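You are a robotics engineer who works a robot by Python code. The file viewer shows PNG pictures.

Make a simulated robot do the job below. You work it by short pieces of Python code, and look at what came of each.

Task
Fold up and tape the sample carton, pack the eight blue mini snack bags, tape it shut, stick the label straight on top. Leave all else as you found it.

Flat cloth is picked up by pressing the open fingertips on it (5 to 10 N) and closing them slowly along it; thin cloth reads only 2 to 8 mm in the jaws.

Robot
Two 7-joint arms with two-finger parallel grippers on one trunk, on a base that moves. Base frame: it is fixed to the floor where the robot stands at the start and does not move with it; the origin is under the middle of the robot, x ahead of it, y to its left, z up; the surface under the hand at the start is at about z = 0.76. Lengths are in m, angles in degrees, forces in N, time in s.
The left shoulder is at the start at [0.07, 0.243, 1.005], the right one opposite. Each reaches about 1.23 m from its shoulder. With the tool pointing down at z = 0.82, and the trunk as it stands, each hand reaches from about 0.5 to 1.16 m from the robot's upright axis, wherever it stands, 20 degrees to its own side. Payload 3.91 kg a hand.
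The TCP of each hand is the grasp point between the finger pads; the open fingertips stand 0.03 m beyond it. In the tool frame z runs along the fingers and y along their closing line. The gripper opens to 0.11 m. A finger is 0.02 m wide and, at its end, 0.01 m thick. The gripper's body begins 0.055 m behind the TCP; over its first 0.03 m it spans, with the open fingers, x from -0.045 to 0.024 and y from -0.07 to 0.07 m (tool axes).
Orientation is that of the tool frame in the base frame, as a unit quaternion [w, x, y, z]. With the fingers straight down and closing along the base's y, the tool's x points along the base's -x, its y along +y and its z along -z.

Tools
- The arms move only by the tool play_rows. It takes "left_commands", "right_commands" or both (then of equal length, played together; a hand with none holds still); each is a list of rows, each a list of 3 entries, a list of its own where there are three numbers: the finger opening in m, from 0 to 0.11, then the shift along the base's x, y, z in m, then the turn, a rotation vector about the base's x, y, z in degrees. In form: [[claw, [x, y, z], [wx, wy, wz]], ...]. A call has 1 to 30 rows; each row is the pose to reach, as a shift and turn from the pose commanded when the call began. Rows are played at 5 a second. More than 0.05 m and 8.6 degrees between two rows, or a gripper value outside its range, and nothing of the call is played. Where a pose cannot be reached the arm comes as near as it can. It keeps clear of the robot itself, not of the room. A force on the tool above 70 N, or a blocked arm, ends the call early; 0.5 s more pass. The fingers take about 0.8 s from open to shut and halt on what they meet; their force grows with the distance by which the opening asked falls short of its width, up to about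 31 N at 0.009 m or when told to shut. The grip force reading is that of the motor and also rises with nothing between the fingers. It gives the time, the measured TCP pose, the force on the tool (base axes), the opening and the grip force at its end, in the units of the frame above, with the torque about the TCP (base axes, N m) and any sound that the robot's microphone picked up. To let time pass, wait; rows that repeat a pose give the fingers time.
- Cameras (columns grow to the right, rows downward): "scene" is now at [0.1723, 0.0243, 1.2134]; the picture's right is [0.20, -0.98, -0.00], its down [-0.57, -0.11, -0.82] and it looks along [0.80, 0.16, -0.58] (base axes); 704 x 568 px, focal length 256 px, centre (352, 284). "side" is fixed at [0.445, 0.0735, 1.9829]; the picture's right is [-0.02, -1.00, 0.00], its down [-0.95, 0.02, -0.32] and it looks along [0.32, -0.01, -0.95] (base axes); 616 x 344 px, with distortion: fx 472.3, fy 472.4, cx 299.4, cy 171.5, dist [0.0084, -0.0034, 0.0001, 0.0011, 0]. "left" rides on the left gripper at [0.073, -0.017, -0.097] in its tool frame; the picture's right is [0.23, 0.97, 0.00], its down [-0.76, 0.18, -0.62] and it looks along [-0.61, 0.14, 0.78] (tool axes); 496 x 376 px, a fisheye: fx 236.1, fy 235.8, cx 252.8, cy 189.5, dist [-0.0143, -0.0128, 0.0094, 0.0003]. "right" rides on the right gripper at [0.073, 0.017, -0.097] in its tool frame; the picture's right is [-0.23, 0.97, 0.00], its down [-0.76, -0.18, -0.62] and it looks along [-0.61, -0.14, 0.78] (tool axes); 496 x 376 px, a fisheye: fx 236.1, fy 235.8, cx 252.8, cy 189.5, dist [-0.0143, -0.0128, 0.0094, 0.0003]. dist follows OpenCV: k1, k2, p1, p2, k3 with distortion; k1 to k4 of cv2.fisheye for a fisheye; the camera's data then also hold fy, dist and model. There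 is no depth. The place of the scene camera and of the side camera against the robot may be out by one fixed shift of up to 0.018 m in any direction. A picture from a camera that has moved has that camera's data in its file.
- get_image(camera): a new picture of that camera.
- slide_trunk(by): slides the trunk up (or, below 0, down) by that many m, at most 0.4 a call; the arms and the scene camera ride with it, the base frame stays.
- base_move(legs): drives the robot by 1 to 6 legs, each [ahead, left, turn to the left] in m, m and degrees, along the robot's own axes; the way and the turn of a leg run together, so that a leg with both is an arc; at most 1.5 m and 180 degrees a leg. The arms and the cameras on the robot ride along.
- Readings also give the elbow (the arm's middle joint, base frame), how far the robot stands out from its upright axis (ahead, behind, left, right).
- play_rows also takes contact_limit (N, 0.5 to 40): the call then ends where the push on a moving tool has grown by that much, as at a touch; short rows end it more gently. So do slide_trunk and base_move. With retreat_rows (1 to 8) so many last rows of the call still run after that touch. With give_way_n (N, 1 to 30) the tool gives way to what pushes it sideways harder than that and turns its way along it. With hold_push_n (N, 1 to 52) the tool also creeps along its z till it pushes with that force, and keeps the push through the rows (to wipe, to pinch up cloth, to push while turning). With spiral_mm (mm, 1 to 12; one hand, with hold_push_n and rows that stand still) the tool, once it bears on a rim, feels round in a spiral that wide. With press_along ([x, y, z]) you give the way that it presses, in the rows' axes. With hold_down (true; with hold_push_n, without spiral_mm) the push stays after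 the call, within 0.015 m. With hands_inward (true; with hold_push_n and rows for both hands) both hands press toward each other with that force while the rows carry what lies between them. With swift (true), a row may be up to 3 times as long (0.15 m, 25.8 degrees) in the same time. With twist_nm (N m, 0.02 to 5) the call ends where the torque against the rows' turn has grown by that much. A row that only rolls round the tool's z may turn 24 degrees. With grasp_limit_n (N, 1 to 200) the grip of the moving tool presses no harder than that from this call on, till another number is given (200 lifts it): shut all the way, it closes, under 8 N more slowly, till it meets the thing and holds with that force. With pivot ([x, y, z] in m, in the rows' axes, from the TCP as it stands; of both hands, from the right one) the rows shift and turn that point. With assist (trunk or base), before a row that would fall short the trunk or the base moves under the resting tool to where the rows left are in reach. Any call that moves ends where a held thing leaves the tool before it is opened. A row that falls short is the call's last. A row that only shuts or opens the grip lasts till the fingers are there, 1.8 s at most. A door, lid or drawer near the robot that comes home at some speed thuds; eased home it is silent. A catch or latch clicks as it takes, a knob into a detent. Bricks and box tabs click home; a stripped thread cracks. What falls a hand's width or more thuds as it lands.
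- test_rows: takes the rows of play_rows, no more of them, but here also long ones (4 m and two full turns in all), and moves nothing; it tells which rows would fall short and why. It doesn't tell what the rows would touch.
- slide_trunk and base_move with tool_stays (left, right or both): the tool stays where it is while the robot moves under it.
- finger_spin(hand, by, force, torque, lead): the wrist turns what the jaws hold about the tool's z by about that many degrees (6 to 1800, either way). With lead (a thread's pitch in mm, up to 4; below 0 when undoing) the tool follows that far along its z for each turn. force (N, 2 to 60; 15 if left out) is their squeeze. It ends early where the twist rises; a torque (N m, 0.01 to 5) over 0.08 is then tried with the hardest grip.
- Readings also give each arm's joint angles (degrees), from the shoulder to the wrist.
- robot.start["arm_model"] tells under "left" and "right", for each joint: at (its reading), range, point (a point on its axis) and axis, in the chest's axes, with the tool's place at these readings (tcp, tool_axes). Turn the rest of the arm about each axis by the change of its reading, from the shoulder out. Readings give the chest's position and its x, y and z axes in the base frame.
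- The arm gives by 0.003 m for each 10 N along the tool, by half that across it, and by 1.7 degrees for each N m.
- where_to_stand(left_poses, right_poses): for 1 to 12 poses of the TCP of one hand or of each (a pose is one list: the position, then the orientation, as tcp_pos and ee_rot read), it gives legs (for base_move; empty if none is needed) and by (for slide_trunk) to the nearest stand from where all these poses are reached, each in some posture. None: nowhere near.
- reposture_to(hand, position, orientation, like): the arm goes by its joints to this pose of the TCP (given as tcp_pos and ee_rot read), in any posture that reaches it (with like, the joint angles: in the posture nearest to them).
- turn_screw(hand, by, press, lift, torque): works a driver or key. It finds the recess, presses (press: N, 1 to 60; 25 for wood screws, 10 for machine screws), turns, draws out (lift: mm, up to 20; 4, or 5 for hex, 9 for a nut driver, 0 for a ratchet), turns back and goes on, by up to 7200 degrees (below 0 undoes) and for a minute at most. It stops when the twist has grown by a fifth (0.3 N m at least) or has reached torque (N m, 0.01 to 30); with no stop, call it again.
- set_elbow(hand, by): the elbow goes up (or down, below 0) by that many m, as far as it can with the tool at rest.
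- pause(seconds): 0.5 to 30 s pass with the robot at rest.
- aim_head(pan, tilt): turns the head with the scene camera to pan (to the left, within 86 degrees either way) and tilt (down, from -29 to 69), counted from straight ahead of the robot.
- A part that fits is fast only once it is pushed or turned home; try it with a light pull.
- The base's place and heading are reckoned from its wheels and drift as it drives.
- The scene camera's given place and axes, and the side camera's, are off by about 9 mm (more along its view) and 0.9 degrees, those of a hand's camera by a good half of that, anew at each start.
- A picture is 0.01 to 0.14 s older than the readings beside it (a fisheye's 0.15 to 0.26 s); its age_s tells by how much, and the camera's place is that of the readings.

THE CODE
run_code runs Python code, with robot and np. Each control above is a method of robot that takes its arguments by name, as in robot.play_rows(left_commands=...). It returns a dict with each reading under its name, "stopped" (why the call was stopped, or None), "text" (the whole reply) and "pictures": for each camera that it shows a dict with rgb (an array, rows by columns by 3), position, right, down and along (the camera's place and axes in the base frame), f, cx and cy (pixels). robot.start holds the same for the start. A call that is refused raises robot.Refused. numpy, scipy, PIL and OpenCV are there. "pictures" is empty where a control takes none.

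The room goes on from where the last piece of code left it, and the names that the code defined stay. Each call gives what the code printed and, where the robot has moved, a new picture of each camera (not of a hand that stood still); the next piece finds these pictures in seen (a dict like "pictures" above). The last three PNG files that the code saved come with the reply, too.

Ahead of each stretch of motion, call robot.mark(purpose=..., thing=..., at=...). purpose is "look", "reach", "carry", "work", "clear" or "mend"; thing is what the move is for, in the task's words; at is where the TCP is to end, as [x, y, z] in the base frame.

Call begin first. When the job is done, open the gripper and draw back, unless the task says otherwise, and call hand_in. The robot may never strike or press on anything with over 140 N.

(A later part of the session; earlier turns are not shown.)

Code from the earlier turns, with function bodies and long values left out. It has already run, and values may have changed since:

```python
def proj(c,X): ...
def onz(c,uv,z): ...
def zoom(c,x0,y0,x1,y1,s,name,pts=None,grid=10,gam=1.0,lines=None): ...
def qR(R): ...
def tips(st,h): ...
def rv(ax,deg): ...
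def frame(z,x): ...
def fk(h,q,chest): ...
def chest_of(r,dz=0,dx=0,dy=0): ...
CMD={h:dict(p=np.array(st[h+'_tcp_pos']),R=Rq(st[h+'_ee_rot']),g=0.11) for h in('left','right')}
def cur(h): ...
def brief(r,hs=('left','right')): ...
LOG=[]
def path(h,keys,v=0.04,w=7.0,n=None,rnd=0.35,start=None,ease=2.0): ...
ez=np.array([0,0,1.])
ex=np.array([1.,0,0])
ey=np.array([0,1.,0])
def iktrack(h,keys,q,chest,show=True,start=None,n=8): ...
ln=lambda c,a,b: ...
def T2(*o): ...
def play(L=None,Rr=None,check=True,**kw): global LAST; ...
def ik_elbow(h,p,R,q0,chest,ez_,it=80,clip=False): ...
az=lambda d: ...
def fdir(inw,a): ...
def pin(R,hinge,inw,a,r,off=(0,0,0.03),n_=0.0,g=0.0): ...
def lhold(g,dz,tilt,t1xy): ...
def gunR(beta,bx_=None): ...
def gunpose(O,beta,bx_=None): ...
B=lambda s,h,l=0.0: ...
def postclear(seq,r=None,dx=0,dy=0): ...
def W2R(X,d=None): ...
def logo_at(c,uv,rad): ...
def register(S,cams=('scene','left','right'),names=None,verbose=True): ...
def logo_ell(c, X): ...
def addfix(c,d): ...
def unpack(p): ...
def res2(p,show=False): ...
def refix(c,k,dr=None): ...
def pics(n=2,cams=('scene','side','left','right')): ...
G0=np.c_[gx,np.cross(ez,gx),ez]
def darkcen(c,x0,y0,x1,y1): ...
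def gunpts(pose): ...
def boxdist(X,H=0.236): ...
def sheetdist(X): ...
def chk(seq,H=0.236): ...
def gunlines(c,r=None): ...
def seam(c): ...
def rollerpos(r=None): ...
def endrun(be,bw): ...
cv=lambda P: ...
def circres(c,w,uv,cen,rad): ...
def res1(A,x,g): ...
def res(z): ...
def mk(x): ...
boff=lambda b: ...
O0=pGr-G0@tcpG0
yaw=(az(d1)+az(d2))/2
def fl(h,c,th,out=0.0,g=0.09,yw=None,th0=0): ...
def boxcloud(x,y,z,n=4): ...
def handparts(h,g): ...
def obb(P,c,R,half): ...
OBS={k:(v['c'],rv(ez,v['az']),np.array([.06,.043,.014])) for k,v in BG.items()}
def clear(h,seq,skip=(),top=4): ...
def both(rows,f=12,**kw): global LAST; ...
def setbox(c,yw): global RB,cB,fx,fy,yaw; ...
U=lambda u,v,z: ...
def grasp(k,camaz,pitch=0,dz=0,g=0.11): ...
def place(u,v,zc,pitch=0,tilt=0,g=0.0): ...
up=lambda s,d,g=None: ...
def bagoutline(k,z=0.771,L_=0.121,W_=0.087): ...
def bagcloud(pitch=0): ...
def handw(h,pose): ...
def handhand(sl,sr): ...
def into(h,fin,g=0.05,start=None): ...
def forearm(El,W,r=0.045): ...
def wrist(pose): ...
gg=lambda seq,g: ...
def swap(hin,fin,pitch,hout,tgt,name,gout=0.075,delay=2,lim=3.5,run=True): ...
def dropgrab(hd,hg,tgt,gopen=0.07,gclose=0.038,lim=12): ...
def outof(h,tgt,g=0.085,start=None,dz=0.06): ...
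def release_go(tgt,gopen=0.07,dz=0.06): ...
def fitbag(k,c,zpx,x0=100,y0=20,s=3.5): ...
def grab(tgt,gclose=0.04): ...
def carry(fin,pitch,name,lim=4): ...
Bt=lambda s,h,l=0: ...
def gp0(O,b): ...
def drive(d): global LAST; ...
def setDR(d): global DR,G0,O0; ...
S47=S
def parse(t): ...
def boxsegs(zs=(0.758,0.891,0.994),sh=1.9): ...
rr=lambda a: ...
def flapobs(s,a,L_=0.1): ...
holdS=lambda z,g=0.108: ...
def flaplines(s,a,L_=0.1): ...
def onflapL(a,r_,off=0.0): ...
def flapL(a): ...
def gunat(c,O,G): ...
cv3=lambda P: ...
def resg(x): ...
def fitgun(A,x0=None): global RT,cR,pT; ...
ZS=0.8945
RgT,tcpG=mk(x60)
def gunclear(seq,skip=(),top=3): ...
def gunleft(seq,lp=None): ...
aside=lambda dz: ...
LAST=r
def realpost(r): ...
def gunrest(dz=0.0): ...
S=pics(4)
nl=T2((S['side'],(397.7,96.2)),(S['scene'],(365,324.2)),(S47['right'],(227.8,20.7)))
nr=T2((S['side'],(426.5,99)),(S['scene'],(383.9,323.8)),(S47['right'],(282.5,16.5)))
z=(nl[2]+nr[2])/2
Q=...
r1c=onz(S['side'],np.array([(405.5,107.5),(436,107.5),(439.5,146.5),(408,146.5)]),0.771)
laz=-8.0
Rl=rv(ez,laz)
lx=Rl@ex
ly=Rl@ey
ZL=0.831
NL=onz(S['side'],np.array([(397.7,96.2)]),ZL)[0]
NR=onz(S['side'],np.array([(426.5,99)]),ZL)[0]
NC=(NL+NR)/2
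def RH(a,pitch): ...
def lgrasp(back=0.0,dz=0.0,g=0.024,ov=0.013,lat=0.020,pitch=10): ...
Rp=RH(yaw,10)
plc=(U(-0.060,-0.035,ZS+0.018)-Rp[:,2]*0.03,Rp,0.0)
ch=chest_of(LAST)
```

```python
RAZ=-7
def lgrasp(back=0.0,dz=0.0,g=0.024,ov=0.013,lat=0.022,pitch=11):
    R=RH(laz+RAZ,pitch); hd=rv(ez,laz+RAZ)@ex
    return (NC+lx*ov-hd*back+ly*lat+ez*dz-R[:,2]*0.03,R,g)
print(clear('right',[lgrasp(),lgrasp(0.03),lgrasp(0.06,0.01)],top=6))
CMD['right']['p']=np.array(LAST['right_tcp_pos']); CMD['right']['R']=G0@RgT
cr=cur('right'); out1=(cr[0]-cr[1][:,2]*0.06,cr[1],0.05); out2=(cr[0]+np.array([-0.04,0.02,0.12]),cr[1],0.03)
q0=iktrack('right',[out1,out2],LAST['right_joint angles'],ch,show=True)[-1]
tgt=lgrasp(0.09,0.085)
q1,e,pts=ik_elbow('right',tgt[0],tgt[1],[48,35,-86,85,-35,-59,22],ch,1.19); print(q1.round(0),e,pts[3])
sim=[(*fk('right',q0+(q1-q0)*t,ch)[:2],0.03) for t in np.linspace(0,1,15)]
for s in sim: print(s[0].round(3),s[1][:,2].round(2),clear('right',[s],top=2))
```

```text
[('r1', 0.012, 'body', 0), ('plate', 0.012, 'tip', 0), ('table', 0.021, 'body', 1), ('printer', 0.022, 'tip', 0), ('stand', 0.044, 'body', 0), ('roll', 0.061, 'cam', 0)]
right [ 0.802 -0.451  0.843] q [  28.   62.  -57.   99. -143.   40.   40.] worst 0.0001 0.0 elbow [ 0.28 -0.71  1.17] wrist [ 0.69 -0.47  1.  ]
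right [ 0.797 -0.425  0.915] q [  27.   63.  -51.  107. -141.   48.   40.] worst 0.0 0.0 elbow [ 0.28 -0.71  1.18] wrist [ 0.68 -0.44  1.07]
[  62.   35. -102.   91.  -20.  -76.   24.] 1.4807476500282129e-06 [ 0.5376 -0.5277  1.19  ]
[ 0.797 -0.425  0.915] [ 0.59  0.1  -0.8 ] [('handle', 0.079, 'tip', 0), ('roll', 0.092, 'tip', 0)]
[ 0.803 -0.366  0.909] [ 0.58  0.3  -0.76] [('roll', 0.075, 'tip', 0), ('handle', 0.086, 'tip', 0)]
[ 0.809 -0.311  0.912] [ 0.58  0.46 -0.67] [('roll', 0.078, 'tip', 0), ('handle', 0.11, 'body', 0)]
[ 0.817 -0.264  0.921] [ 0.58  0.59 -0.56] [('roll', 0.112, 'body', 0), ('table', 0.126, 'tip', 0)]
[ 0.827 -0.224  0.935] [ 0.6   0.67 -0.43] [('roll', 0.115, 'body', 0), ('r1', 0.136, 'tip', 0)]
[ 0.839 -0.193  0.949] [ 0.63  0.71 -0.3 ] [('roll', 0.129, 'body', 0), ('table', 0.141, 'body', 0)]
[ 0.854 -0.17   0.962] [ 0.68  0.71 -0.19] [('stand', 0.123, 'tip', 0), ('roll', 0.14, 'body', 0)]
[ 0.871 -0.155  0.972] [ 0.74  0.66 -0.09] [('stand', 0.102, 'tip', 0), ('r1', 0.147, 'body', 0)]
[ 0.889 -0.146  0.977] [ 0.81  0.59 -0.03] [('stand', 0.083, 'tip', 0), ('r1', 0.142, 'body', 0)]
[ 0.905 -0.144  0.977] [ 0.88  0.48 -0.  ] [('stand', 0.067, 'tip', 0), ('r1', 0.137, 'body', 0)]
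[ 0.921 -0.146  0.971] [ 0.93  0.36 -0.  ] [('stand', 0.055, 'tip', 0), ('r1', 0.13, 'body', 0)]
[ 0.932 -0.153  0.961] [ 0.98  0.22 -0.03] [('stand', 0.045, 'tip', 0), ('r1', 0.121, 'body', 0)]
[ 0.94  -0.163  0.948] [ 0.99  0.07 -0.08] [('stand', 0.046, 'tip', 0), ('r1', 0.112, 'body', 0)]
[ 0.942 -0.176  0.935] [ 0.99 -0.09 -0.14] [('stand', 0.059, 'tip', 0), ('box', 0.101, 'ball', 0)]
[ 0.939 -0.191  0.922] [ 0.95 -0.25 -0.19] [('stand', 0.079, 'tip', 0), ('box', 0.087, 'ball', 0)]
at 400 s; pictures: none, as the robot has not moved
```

```python
robot.mark(purpose='clear',thing='tape gun',at=list(map(float,out2[0])))
r=play(Rr=[up(cr,0,0.05)],check=False)
r=play(Rr=path('right',[out1,(out2[0],out2[1],0.026)],rnd=0.4))
robot.mark(purpose='reach',thing='label',at=list(map(float,lgrasp()[0])))
r=robot.reposture_to(hand='right',position=list(map(float,tgt[0])),orientation=list(map(float,qR(tgt[1]))),like=list(map(float,q1))); LAST=r; LOG.append(r['text'])
CMD['right'].update(p=tgt[0].copy(),R=tgt[1].copy(),g=0.026); brief(r,['right'])
S=pics(2); S68=S
def labl(c,z=None):
    z=ZL if z is None else z; P_=[NL,NR,NR+lx*0.115,NL+lx*0.115]; return [ln(c,P_[i],P_[(i+1)%4]) for i in range(4)]
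zoom(S['right'],200,40,420,260,4.5,'a.png',grid=20,gam=0.7,lines=labl(S['right']))
```

```text
t 400.9 stopped: None
  right p [0.8374, -0.4426, 0.7939] err mm [ 0.5  2.7 -0.8] [-0.2  0.  -0. ] F [-0.3, -0.4, 0.8] T [0.0, 0.01, 0.0] gap 0.0501 gf 0.1 
     q [41.4, 59.4, -74.9, 91.8, -145.4, 33.3, 48.2] elb [0.3416, -0.6914, 1.1882]
  >> right joints allow a turn about the tool's z of: [200.0, -260.0] | stops so far: 1
t 403.0 stopped: None
  right p [0.7967, -0.4232, 0.9138] err mm [-0.2  2.1 -0.9] [ 0.   0.  -0.1] F [0.0, -0.4, 0.6] T [0.01, 0.01, 0.0] gap 0.0258 gf 0.0 
     q [44.2, 67.6, -72.6, 107.8, -143.0, 42.5, 51.0] elb [0.3051, -0.7265, 1.247]
  >> right joints allow a turn about the tool's z of: [190.0, -270.0] | stops so far: 1
t 407.6 stopped: None
  right p [0.9399, -0.1916, 0.9219] err mm [ 1.1 -0.1  0.2] [ 0.2  0.2 -0. ] F [-0.3, 1.2, 0.6] T [0.01, -0.02, -0.03] gap 0.0258 gf 0.1 
     q [59.8, 36.8, -97.7, 92.9, -21.9, -75.4, 21.8] elb [0.5191, -0.5358, 1.1779]
  >> stops so far: 1
at 408 s; pictures: scene, right, side, a.png
```

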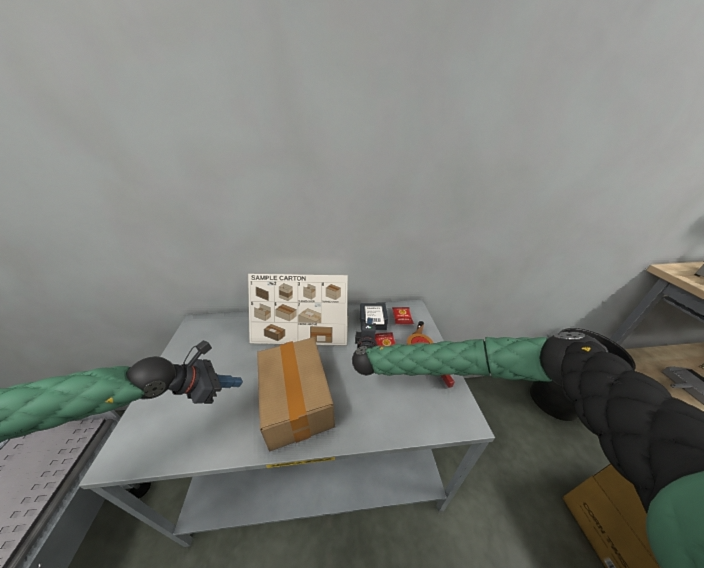

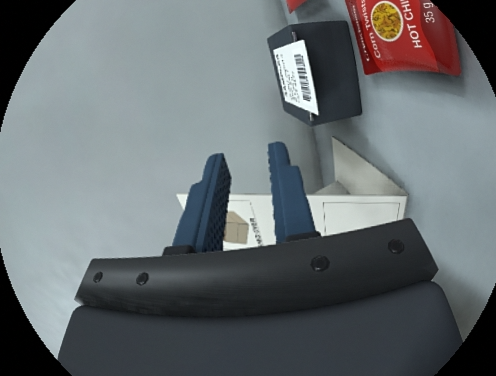

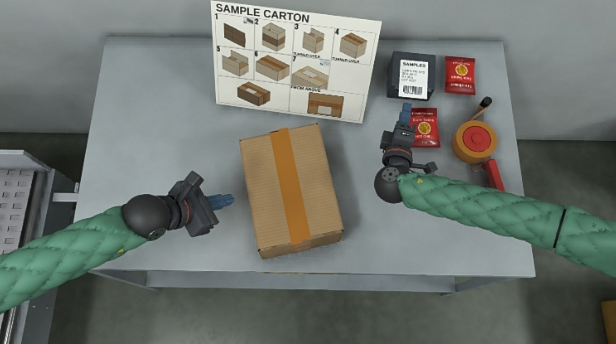

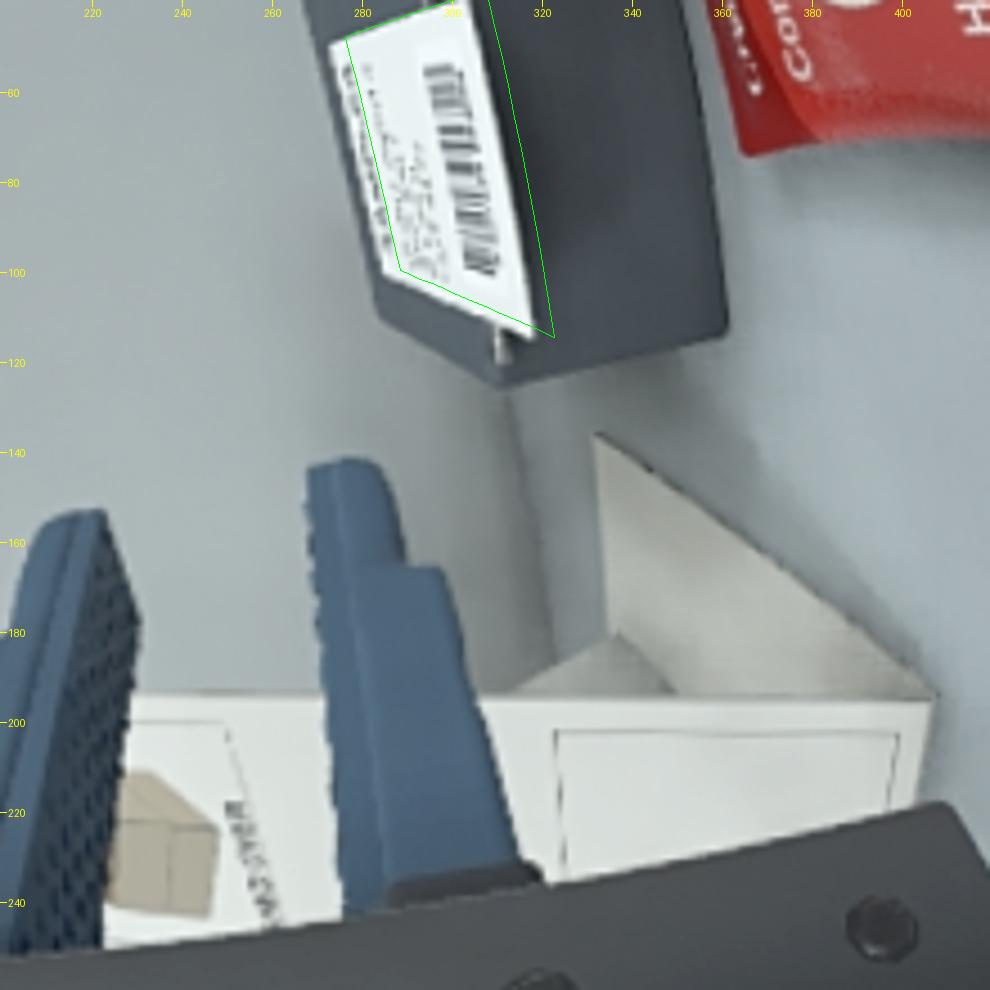

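```python
zoom(S['right'],255,20,335,135,9,'a.png',grid=10,gam=0.8)
a1=T2((S['side'],(397.7,96.2)),(S['right'],(317.8,114.5))); a2=T2((S['side'],(426.5,99)),(S['right'],(303.3,39.3)))
a3=T2((S['side'],(427.6,61.4)),(S['right'],(272.5,49.5))); a4=T2((S['side'],(399.7,59)),(S['right'],(284.3,100)))
T2((S['side'],(394.7,88.3)),(S['right'],(310,120))); T2((S['side'],(391,84.5)),(S['right'],(311,125.5))); print(onz(S['right'],np.array([(361.5,113.5)]),0.758),T2((S['side'],(386.3,97)),(S['right'],(361.5,113.5))))
print(np.linalg.norm(a1-a2),np.linalg.norm(a1-a4),np.linalg.norm(a2-a3),az(a4-a1),az(a3-a2),az(a1-a2))
```

```text
[ 1.0414 -0.2039  0.8364] [0.5, 1.4]
[ 1.0298 -0.2788  0.8371] [0.0, 0.1]
[ 1.1453 -0.2949  0.8373] [0.0, 0.1]
[ 1.1557 -0.2198  0.8371] [0.4, 0.8]
[ 1.0646 -0.1972  0.8378] [0.3, 0.8]
[ 1.0788 -0.1888  0.8332] [0.2, 0.4]
[ 1.078  -0.1886  0.7633] [0.5, 1.1]
[[ 1.0878 -0.188   0.758 ]] [ 1.078  -0.1886  0.7633]
0.07579065310941853 0.11536602868053895 0.11659031566006328 -7.8920611680372925 -7.946110294827949 81.18032508955274
at 408 s; pictures: a.png
```

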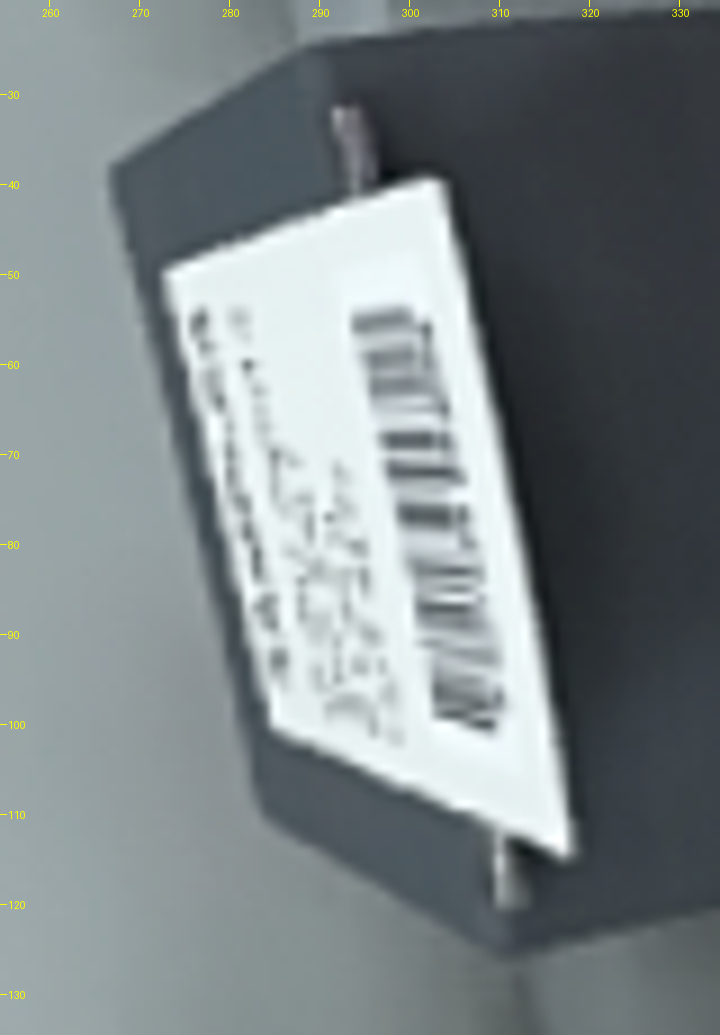

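```python
ZL=0.8355
NL=np.r_[a1[:2],ZL]; NR=np.r_[a2[:2],ZL]; NC=(NL+NR)/2
OBS['plate']=(NC+lx*0.028-ez*0.002,Rl,np.array([.007,.05,.0015])); OBS['printer']=(np.r_[(NC+lx*(0.035+0.054))[:2],0.796],Rl,np.array([.054,.06,.038]))
seq=path('right',[lgrasp(0.05,0.012,0.026),lgrasp(0.024,0,0.026)],v=0.025,rnd=0.4); print(clear('right',seq))
r=play(Rr=seq)
S=pics(3); S69=S
zoom(S['right'],200,60,320,200,8,'a.png',grid=10,gam=0.8,lines=labl(S['right']),pts=proj(S['right'],tips(LAST,'right')))
zoom(S['side'],375,60,450,160,9,'b.png',grid=10,gam=0.7,lines=labl(S['side']),pts=proj(S['side'],tips(LAST,'right')))
```

```text
[('r1', 0.019, 'body', 6), ('table', 0.025, 'body', 6), ('plate', 0.031, 'tip', 6), ('printer', 0.044, 'tip', 6)]
t 409.5 stopped: None
  right p [0.9993, -0.2081, 0.8389] err mm [-0.6 -0.5 -2.3] [0.2 0.1 0.1] F [0.4, 0.2, 0.0] T [0.02, 0.01, 0.0] gap 0.0258 gf 0.2 
     q [56.8, 30.7, -97.6, 75.8, -25.4, -66.3, 28.0] elb [0.5352, -0.4882, 1.1432]
  >> right joints allow a turn about the tool's z of: [200.0, -230.0] | stops so far: 1
at 409 s; pictures: scene, right, side, a.png, b.png
```

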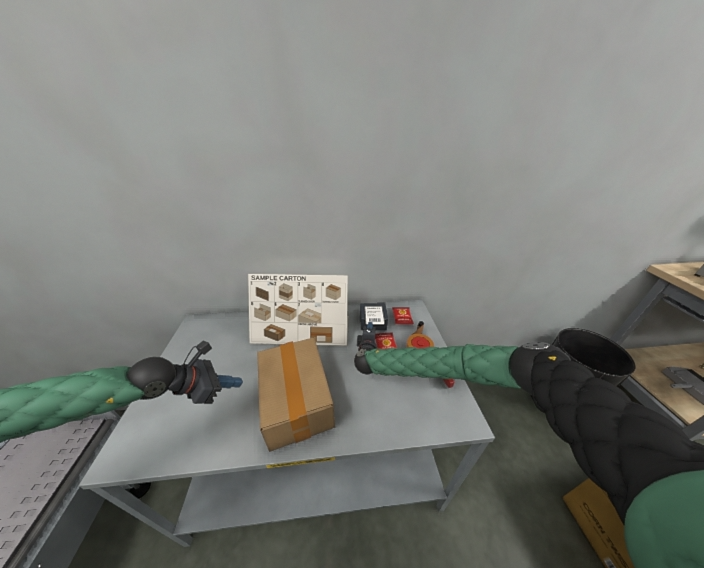

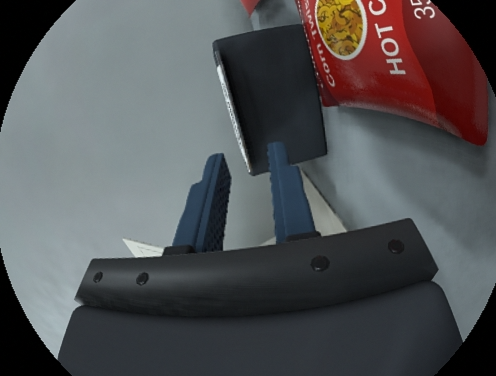

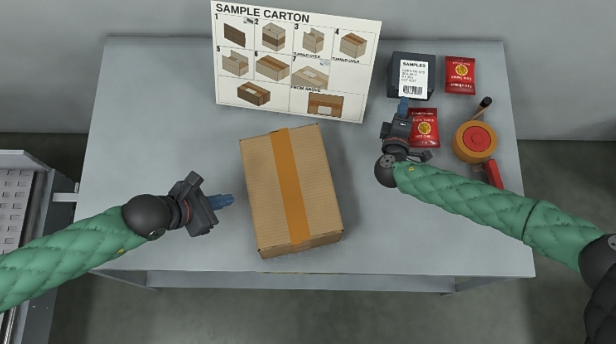

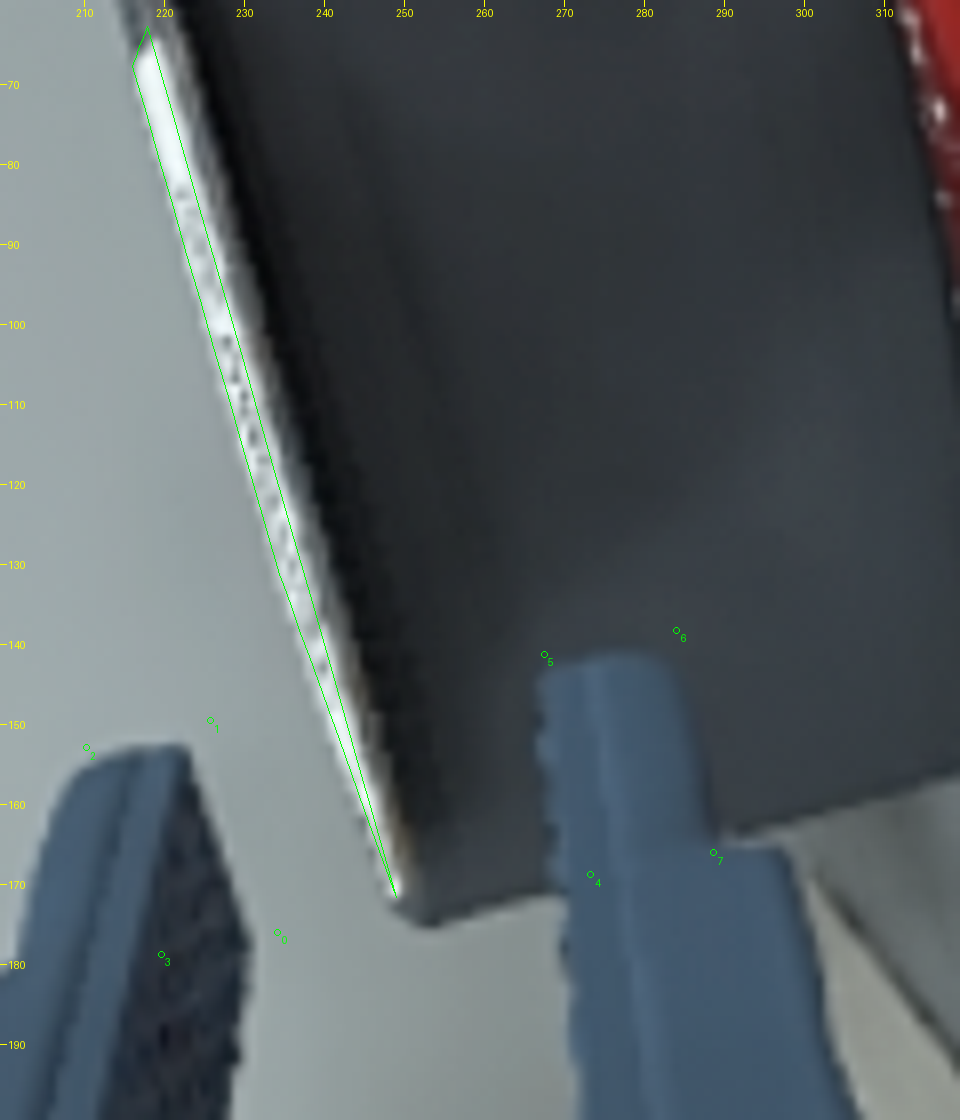

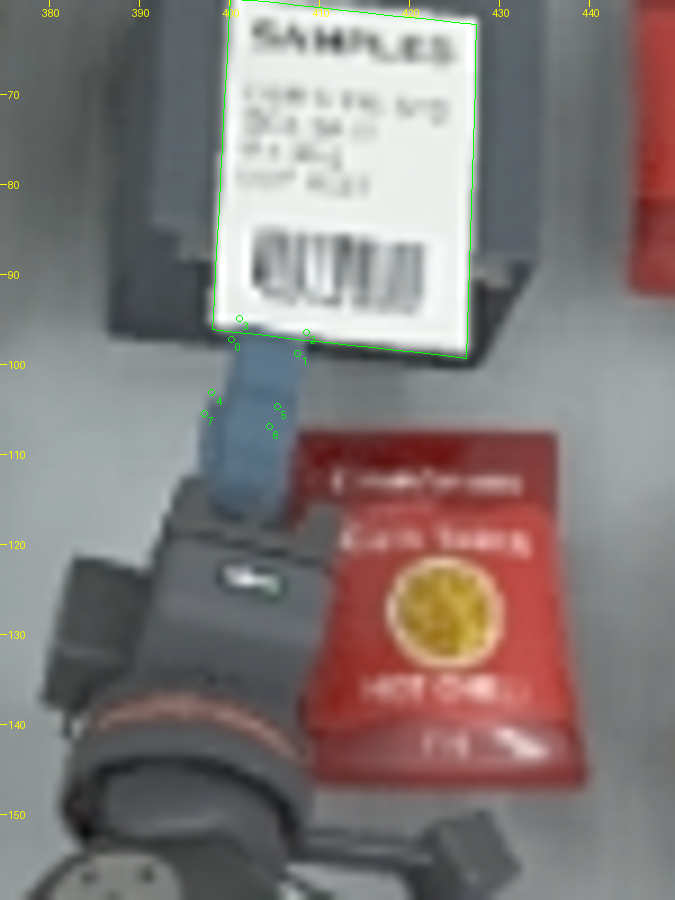

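```python
S70=pics(3)
c=S70['side']; zoom(c,0,0,616,344,2,'/tmp/a.png',grid=50,lines=labl(c)+[ln(c,a,b) for a,b in boxsegs((ZS,))])
c=S70['right']; zoom(c,0,0,496,376,2.2,'/tmp/b.png',grid=50,lines=labl(c))
c=S70['scene']; zoom(c,150,100,600,450,2.5,'/tmp/c.png',grid=50)
```

```text
at 409 s; pictures: a.png, b.png, c.png
```

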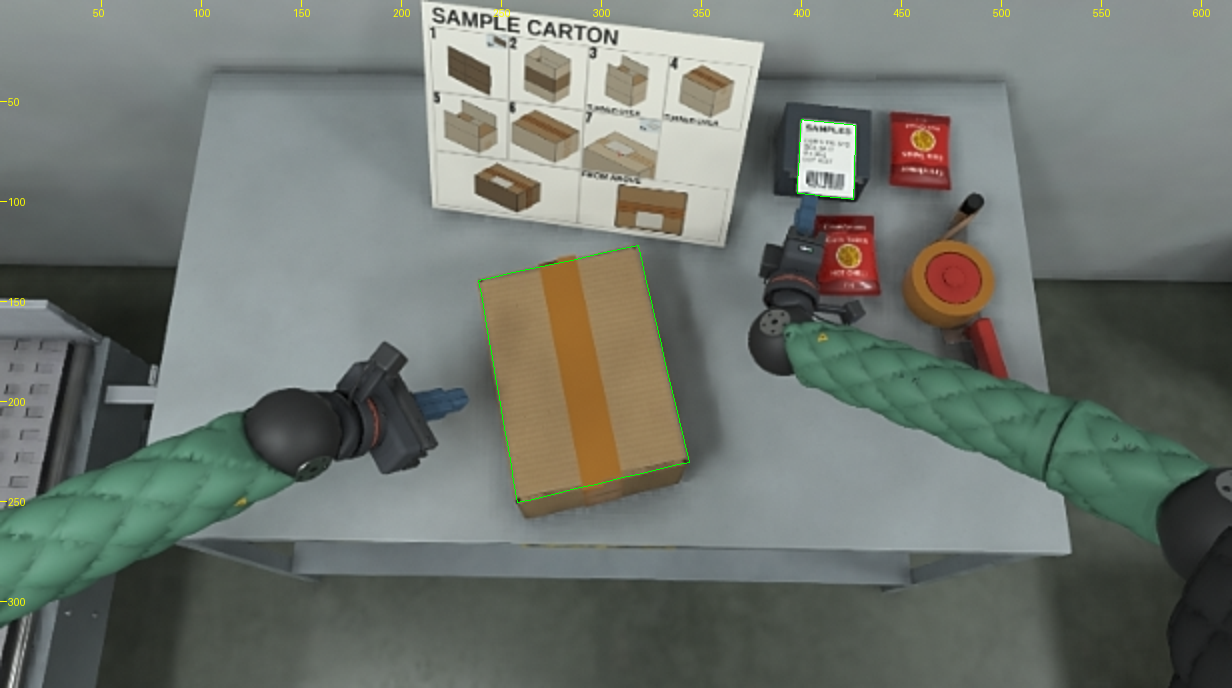

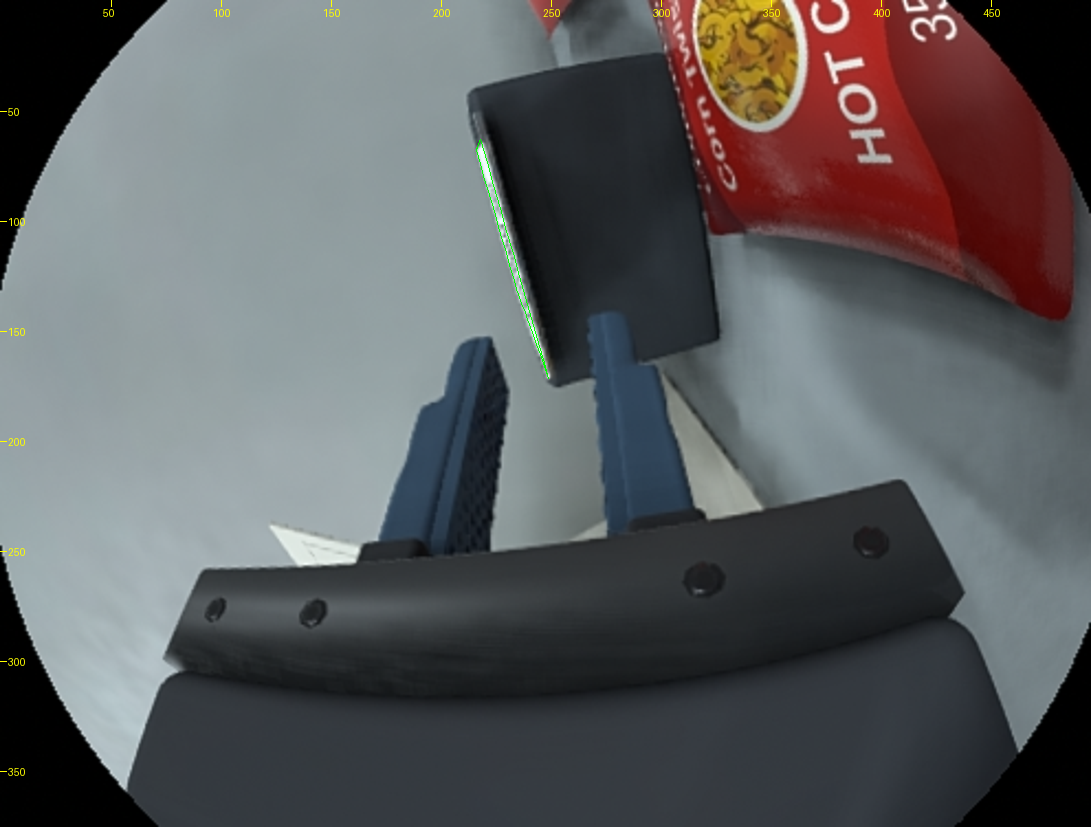

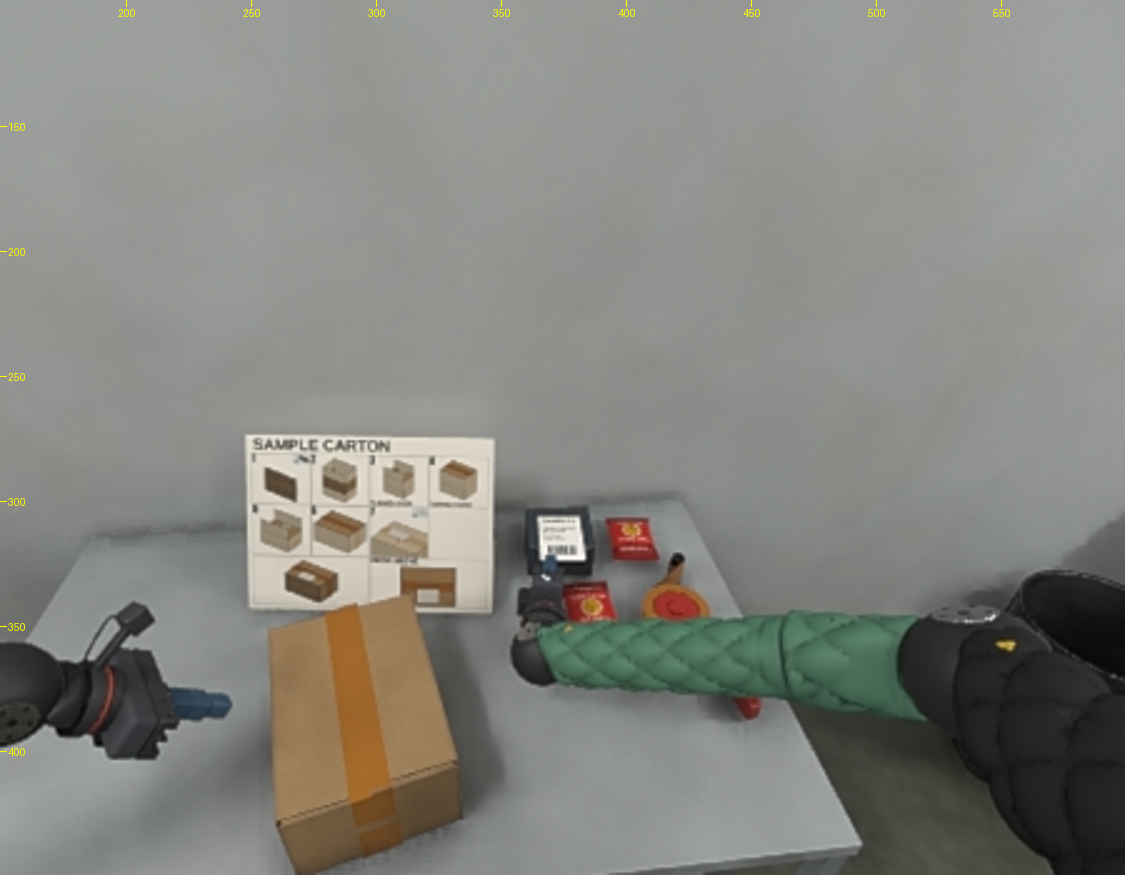

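```python
S70=pics(6,('side','scene'))
c=S70['side']; zoom(c,230,105,340,160,10,'/tmp/a.png',grid=10)
zoom(c,205,0,390,128,7,'/tmp/b.png',grid=0)
c=S70['scene']; zoom(c,250,325,340,460,8,'/tmp/c.png',grid=10)
```

```text
at 409 s; pictures: a.png, b.png, c.png
```

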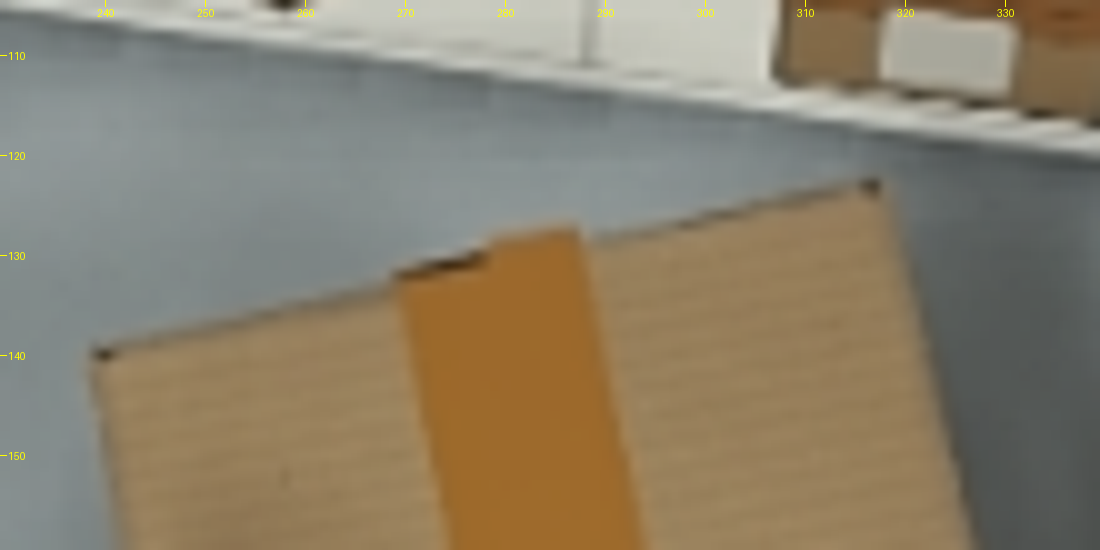

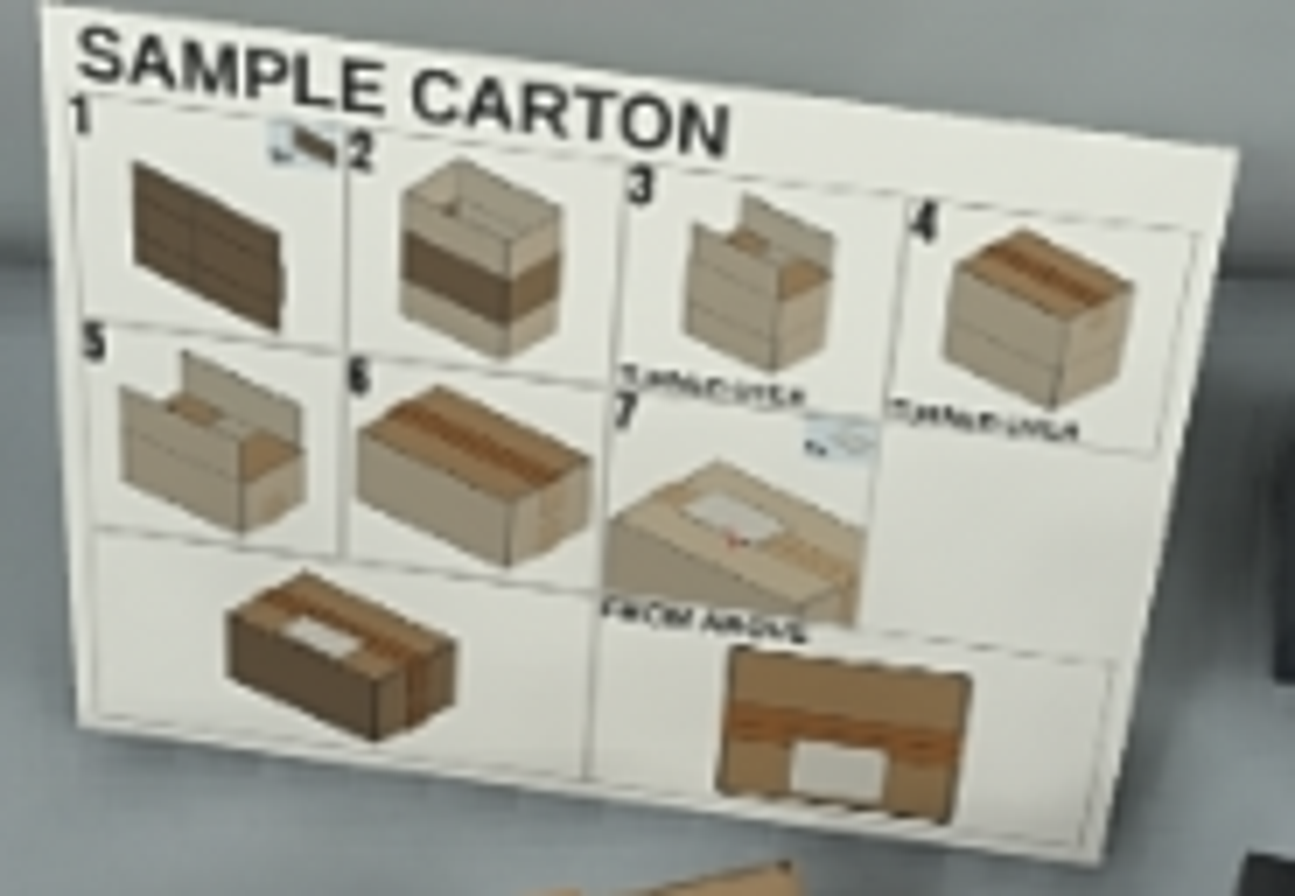

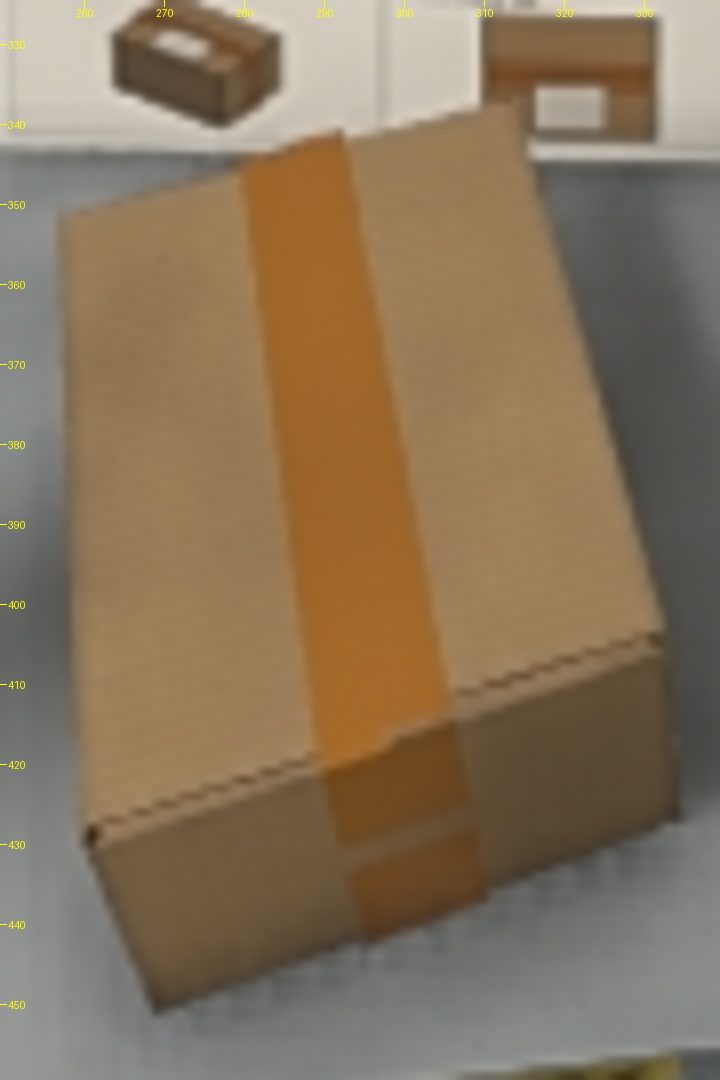

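```python
tgt=lgrasp(0.0,0.0025,0.022)
print(clear('right',[tgt],top=5))
robot.mark(purpose='reach',thing='label',at=[float(x) for x in tgt[0]])
seq=path('right',[tgt],v=0.007)
print(len(seq))
r=play(Rr=seq,contact_limit=4)
S71=pics(3)
c=S71['side']; zoom(c,370,40,460,140,9,'/tmp/a.png',grid=10,lines=labl(c),pts=proj(c,tips(LAST,'right')))
c=S71['right']; zoom(c,140,20,360,270,4,'/tmp/b.png',grid=20,lines=labl(c),gam=0.8)
```

```text
[('plate', 0.01, 'tip', 0), ('r1', 0.013, 'body', 0), ('printer', 0.023, 'tip', 0), ('table', 0.028, 'body', 0), ('stand', 0.044, 'body', 0)]
6
t 411.4 stopped: None
  right p [1.023, -0.2137, 0.8427] err mm [-0.1  0.1 -1. ] [-0.1  0.  -0. ] F [0.2, 0.0, 0.9] T [0.02, 0.03, 0.01] gap 0.022 gf 0.0 
     q [57.8, 29.6, -97.9, 72.5, -24.9, -64.0, 28.4] elb [0.5377, -0.4796, 1.1483]
  >> right joints allow a turn about the tool's z of: [200.0, -230.0] | stops so far: 1
at 411 s; pictures: scene, right, side, a.png, b.png
```

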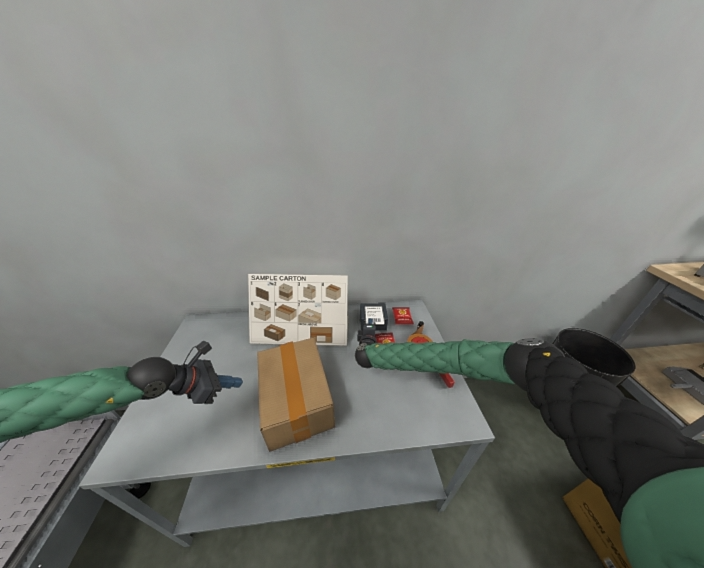

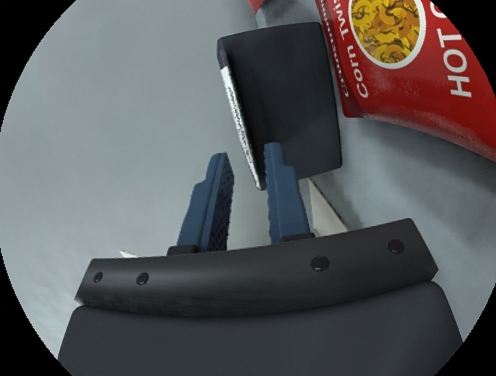

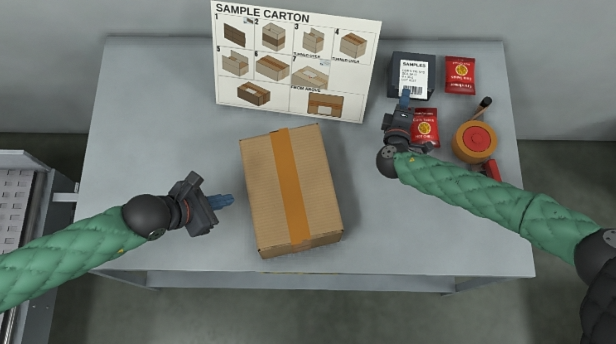

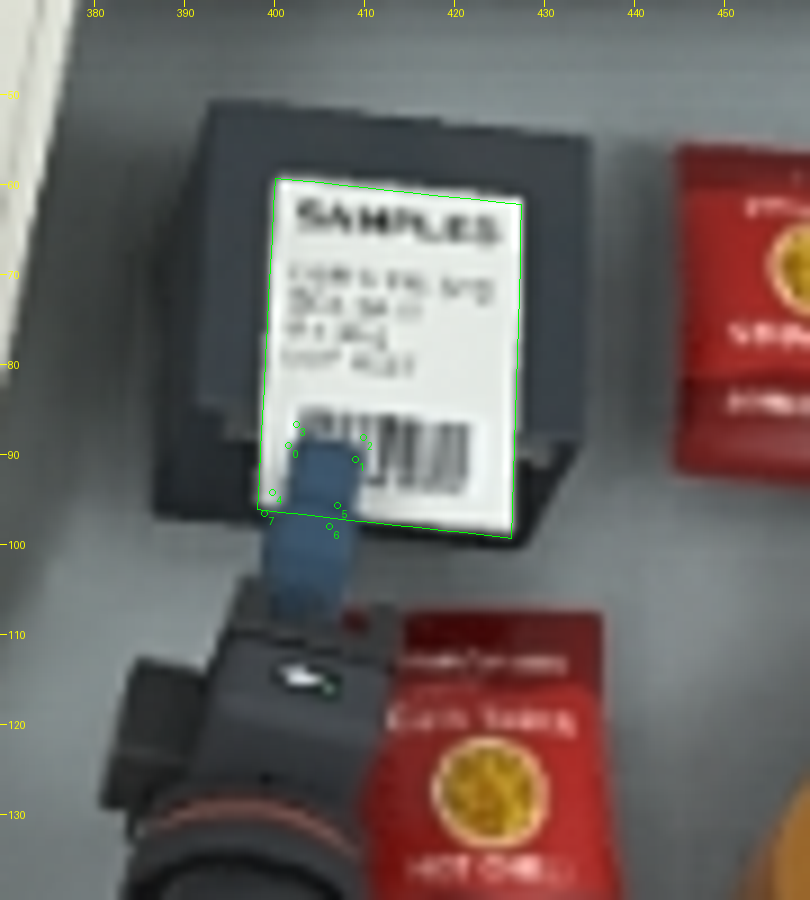

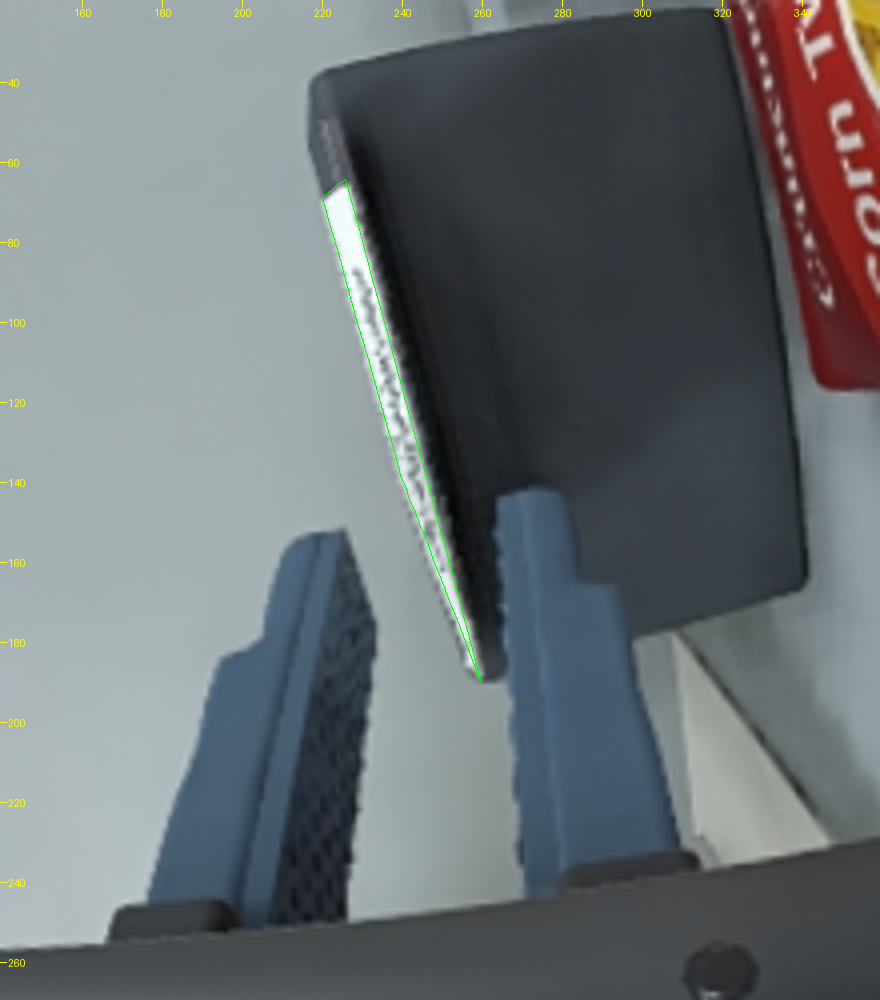

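```python
p,R,g=cur('right')
robot.mark(purpose='reach',thing='label',at=[float(x) for x in p])
r=play(Rr=[(p,R,0.0)],check=False)
S72=pics(3)
c=S72['side']; zoom(c,370,40,460,140,9,'/tmp/a.png',grid=10,lines=labl(c))
c=S72['right']; zoom(c,140,20,360,270,4,'/tmp/b.png',grid=20,lines=labl(c),gam=0.8)
```

```text
t 412.0 stopped: None
  right p [1.0232, -0.2143, 0.8451] err mm [ 0.1 -0.5  1.4] [-0.3 -0.5  0.1] F [-0.1, -0.8, 6.2] T [-0.09, -0.31, 0.12] gap 0.0002 gf 30.8 
     q [57.9, 29.6, -97.9, 72.5, -25.2, -64.2, 28.4] elb [0.541, -0.4783, 1.1484]
  >> right joints allow a turn about the tool's z of: [200.0, -230.0] | stops so far: 1
at 412 s; pictures: scene, right, side, a.png, b.png
```

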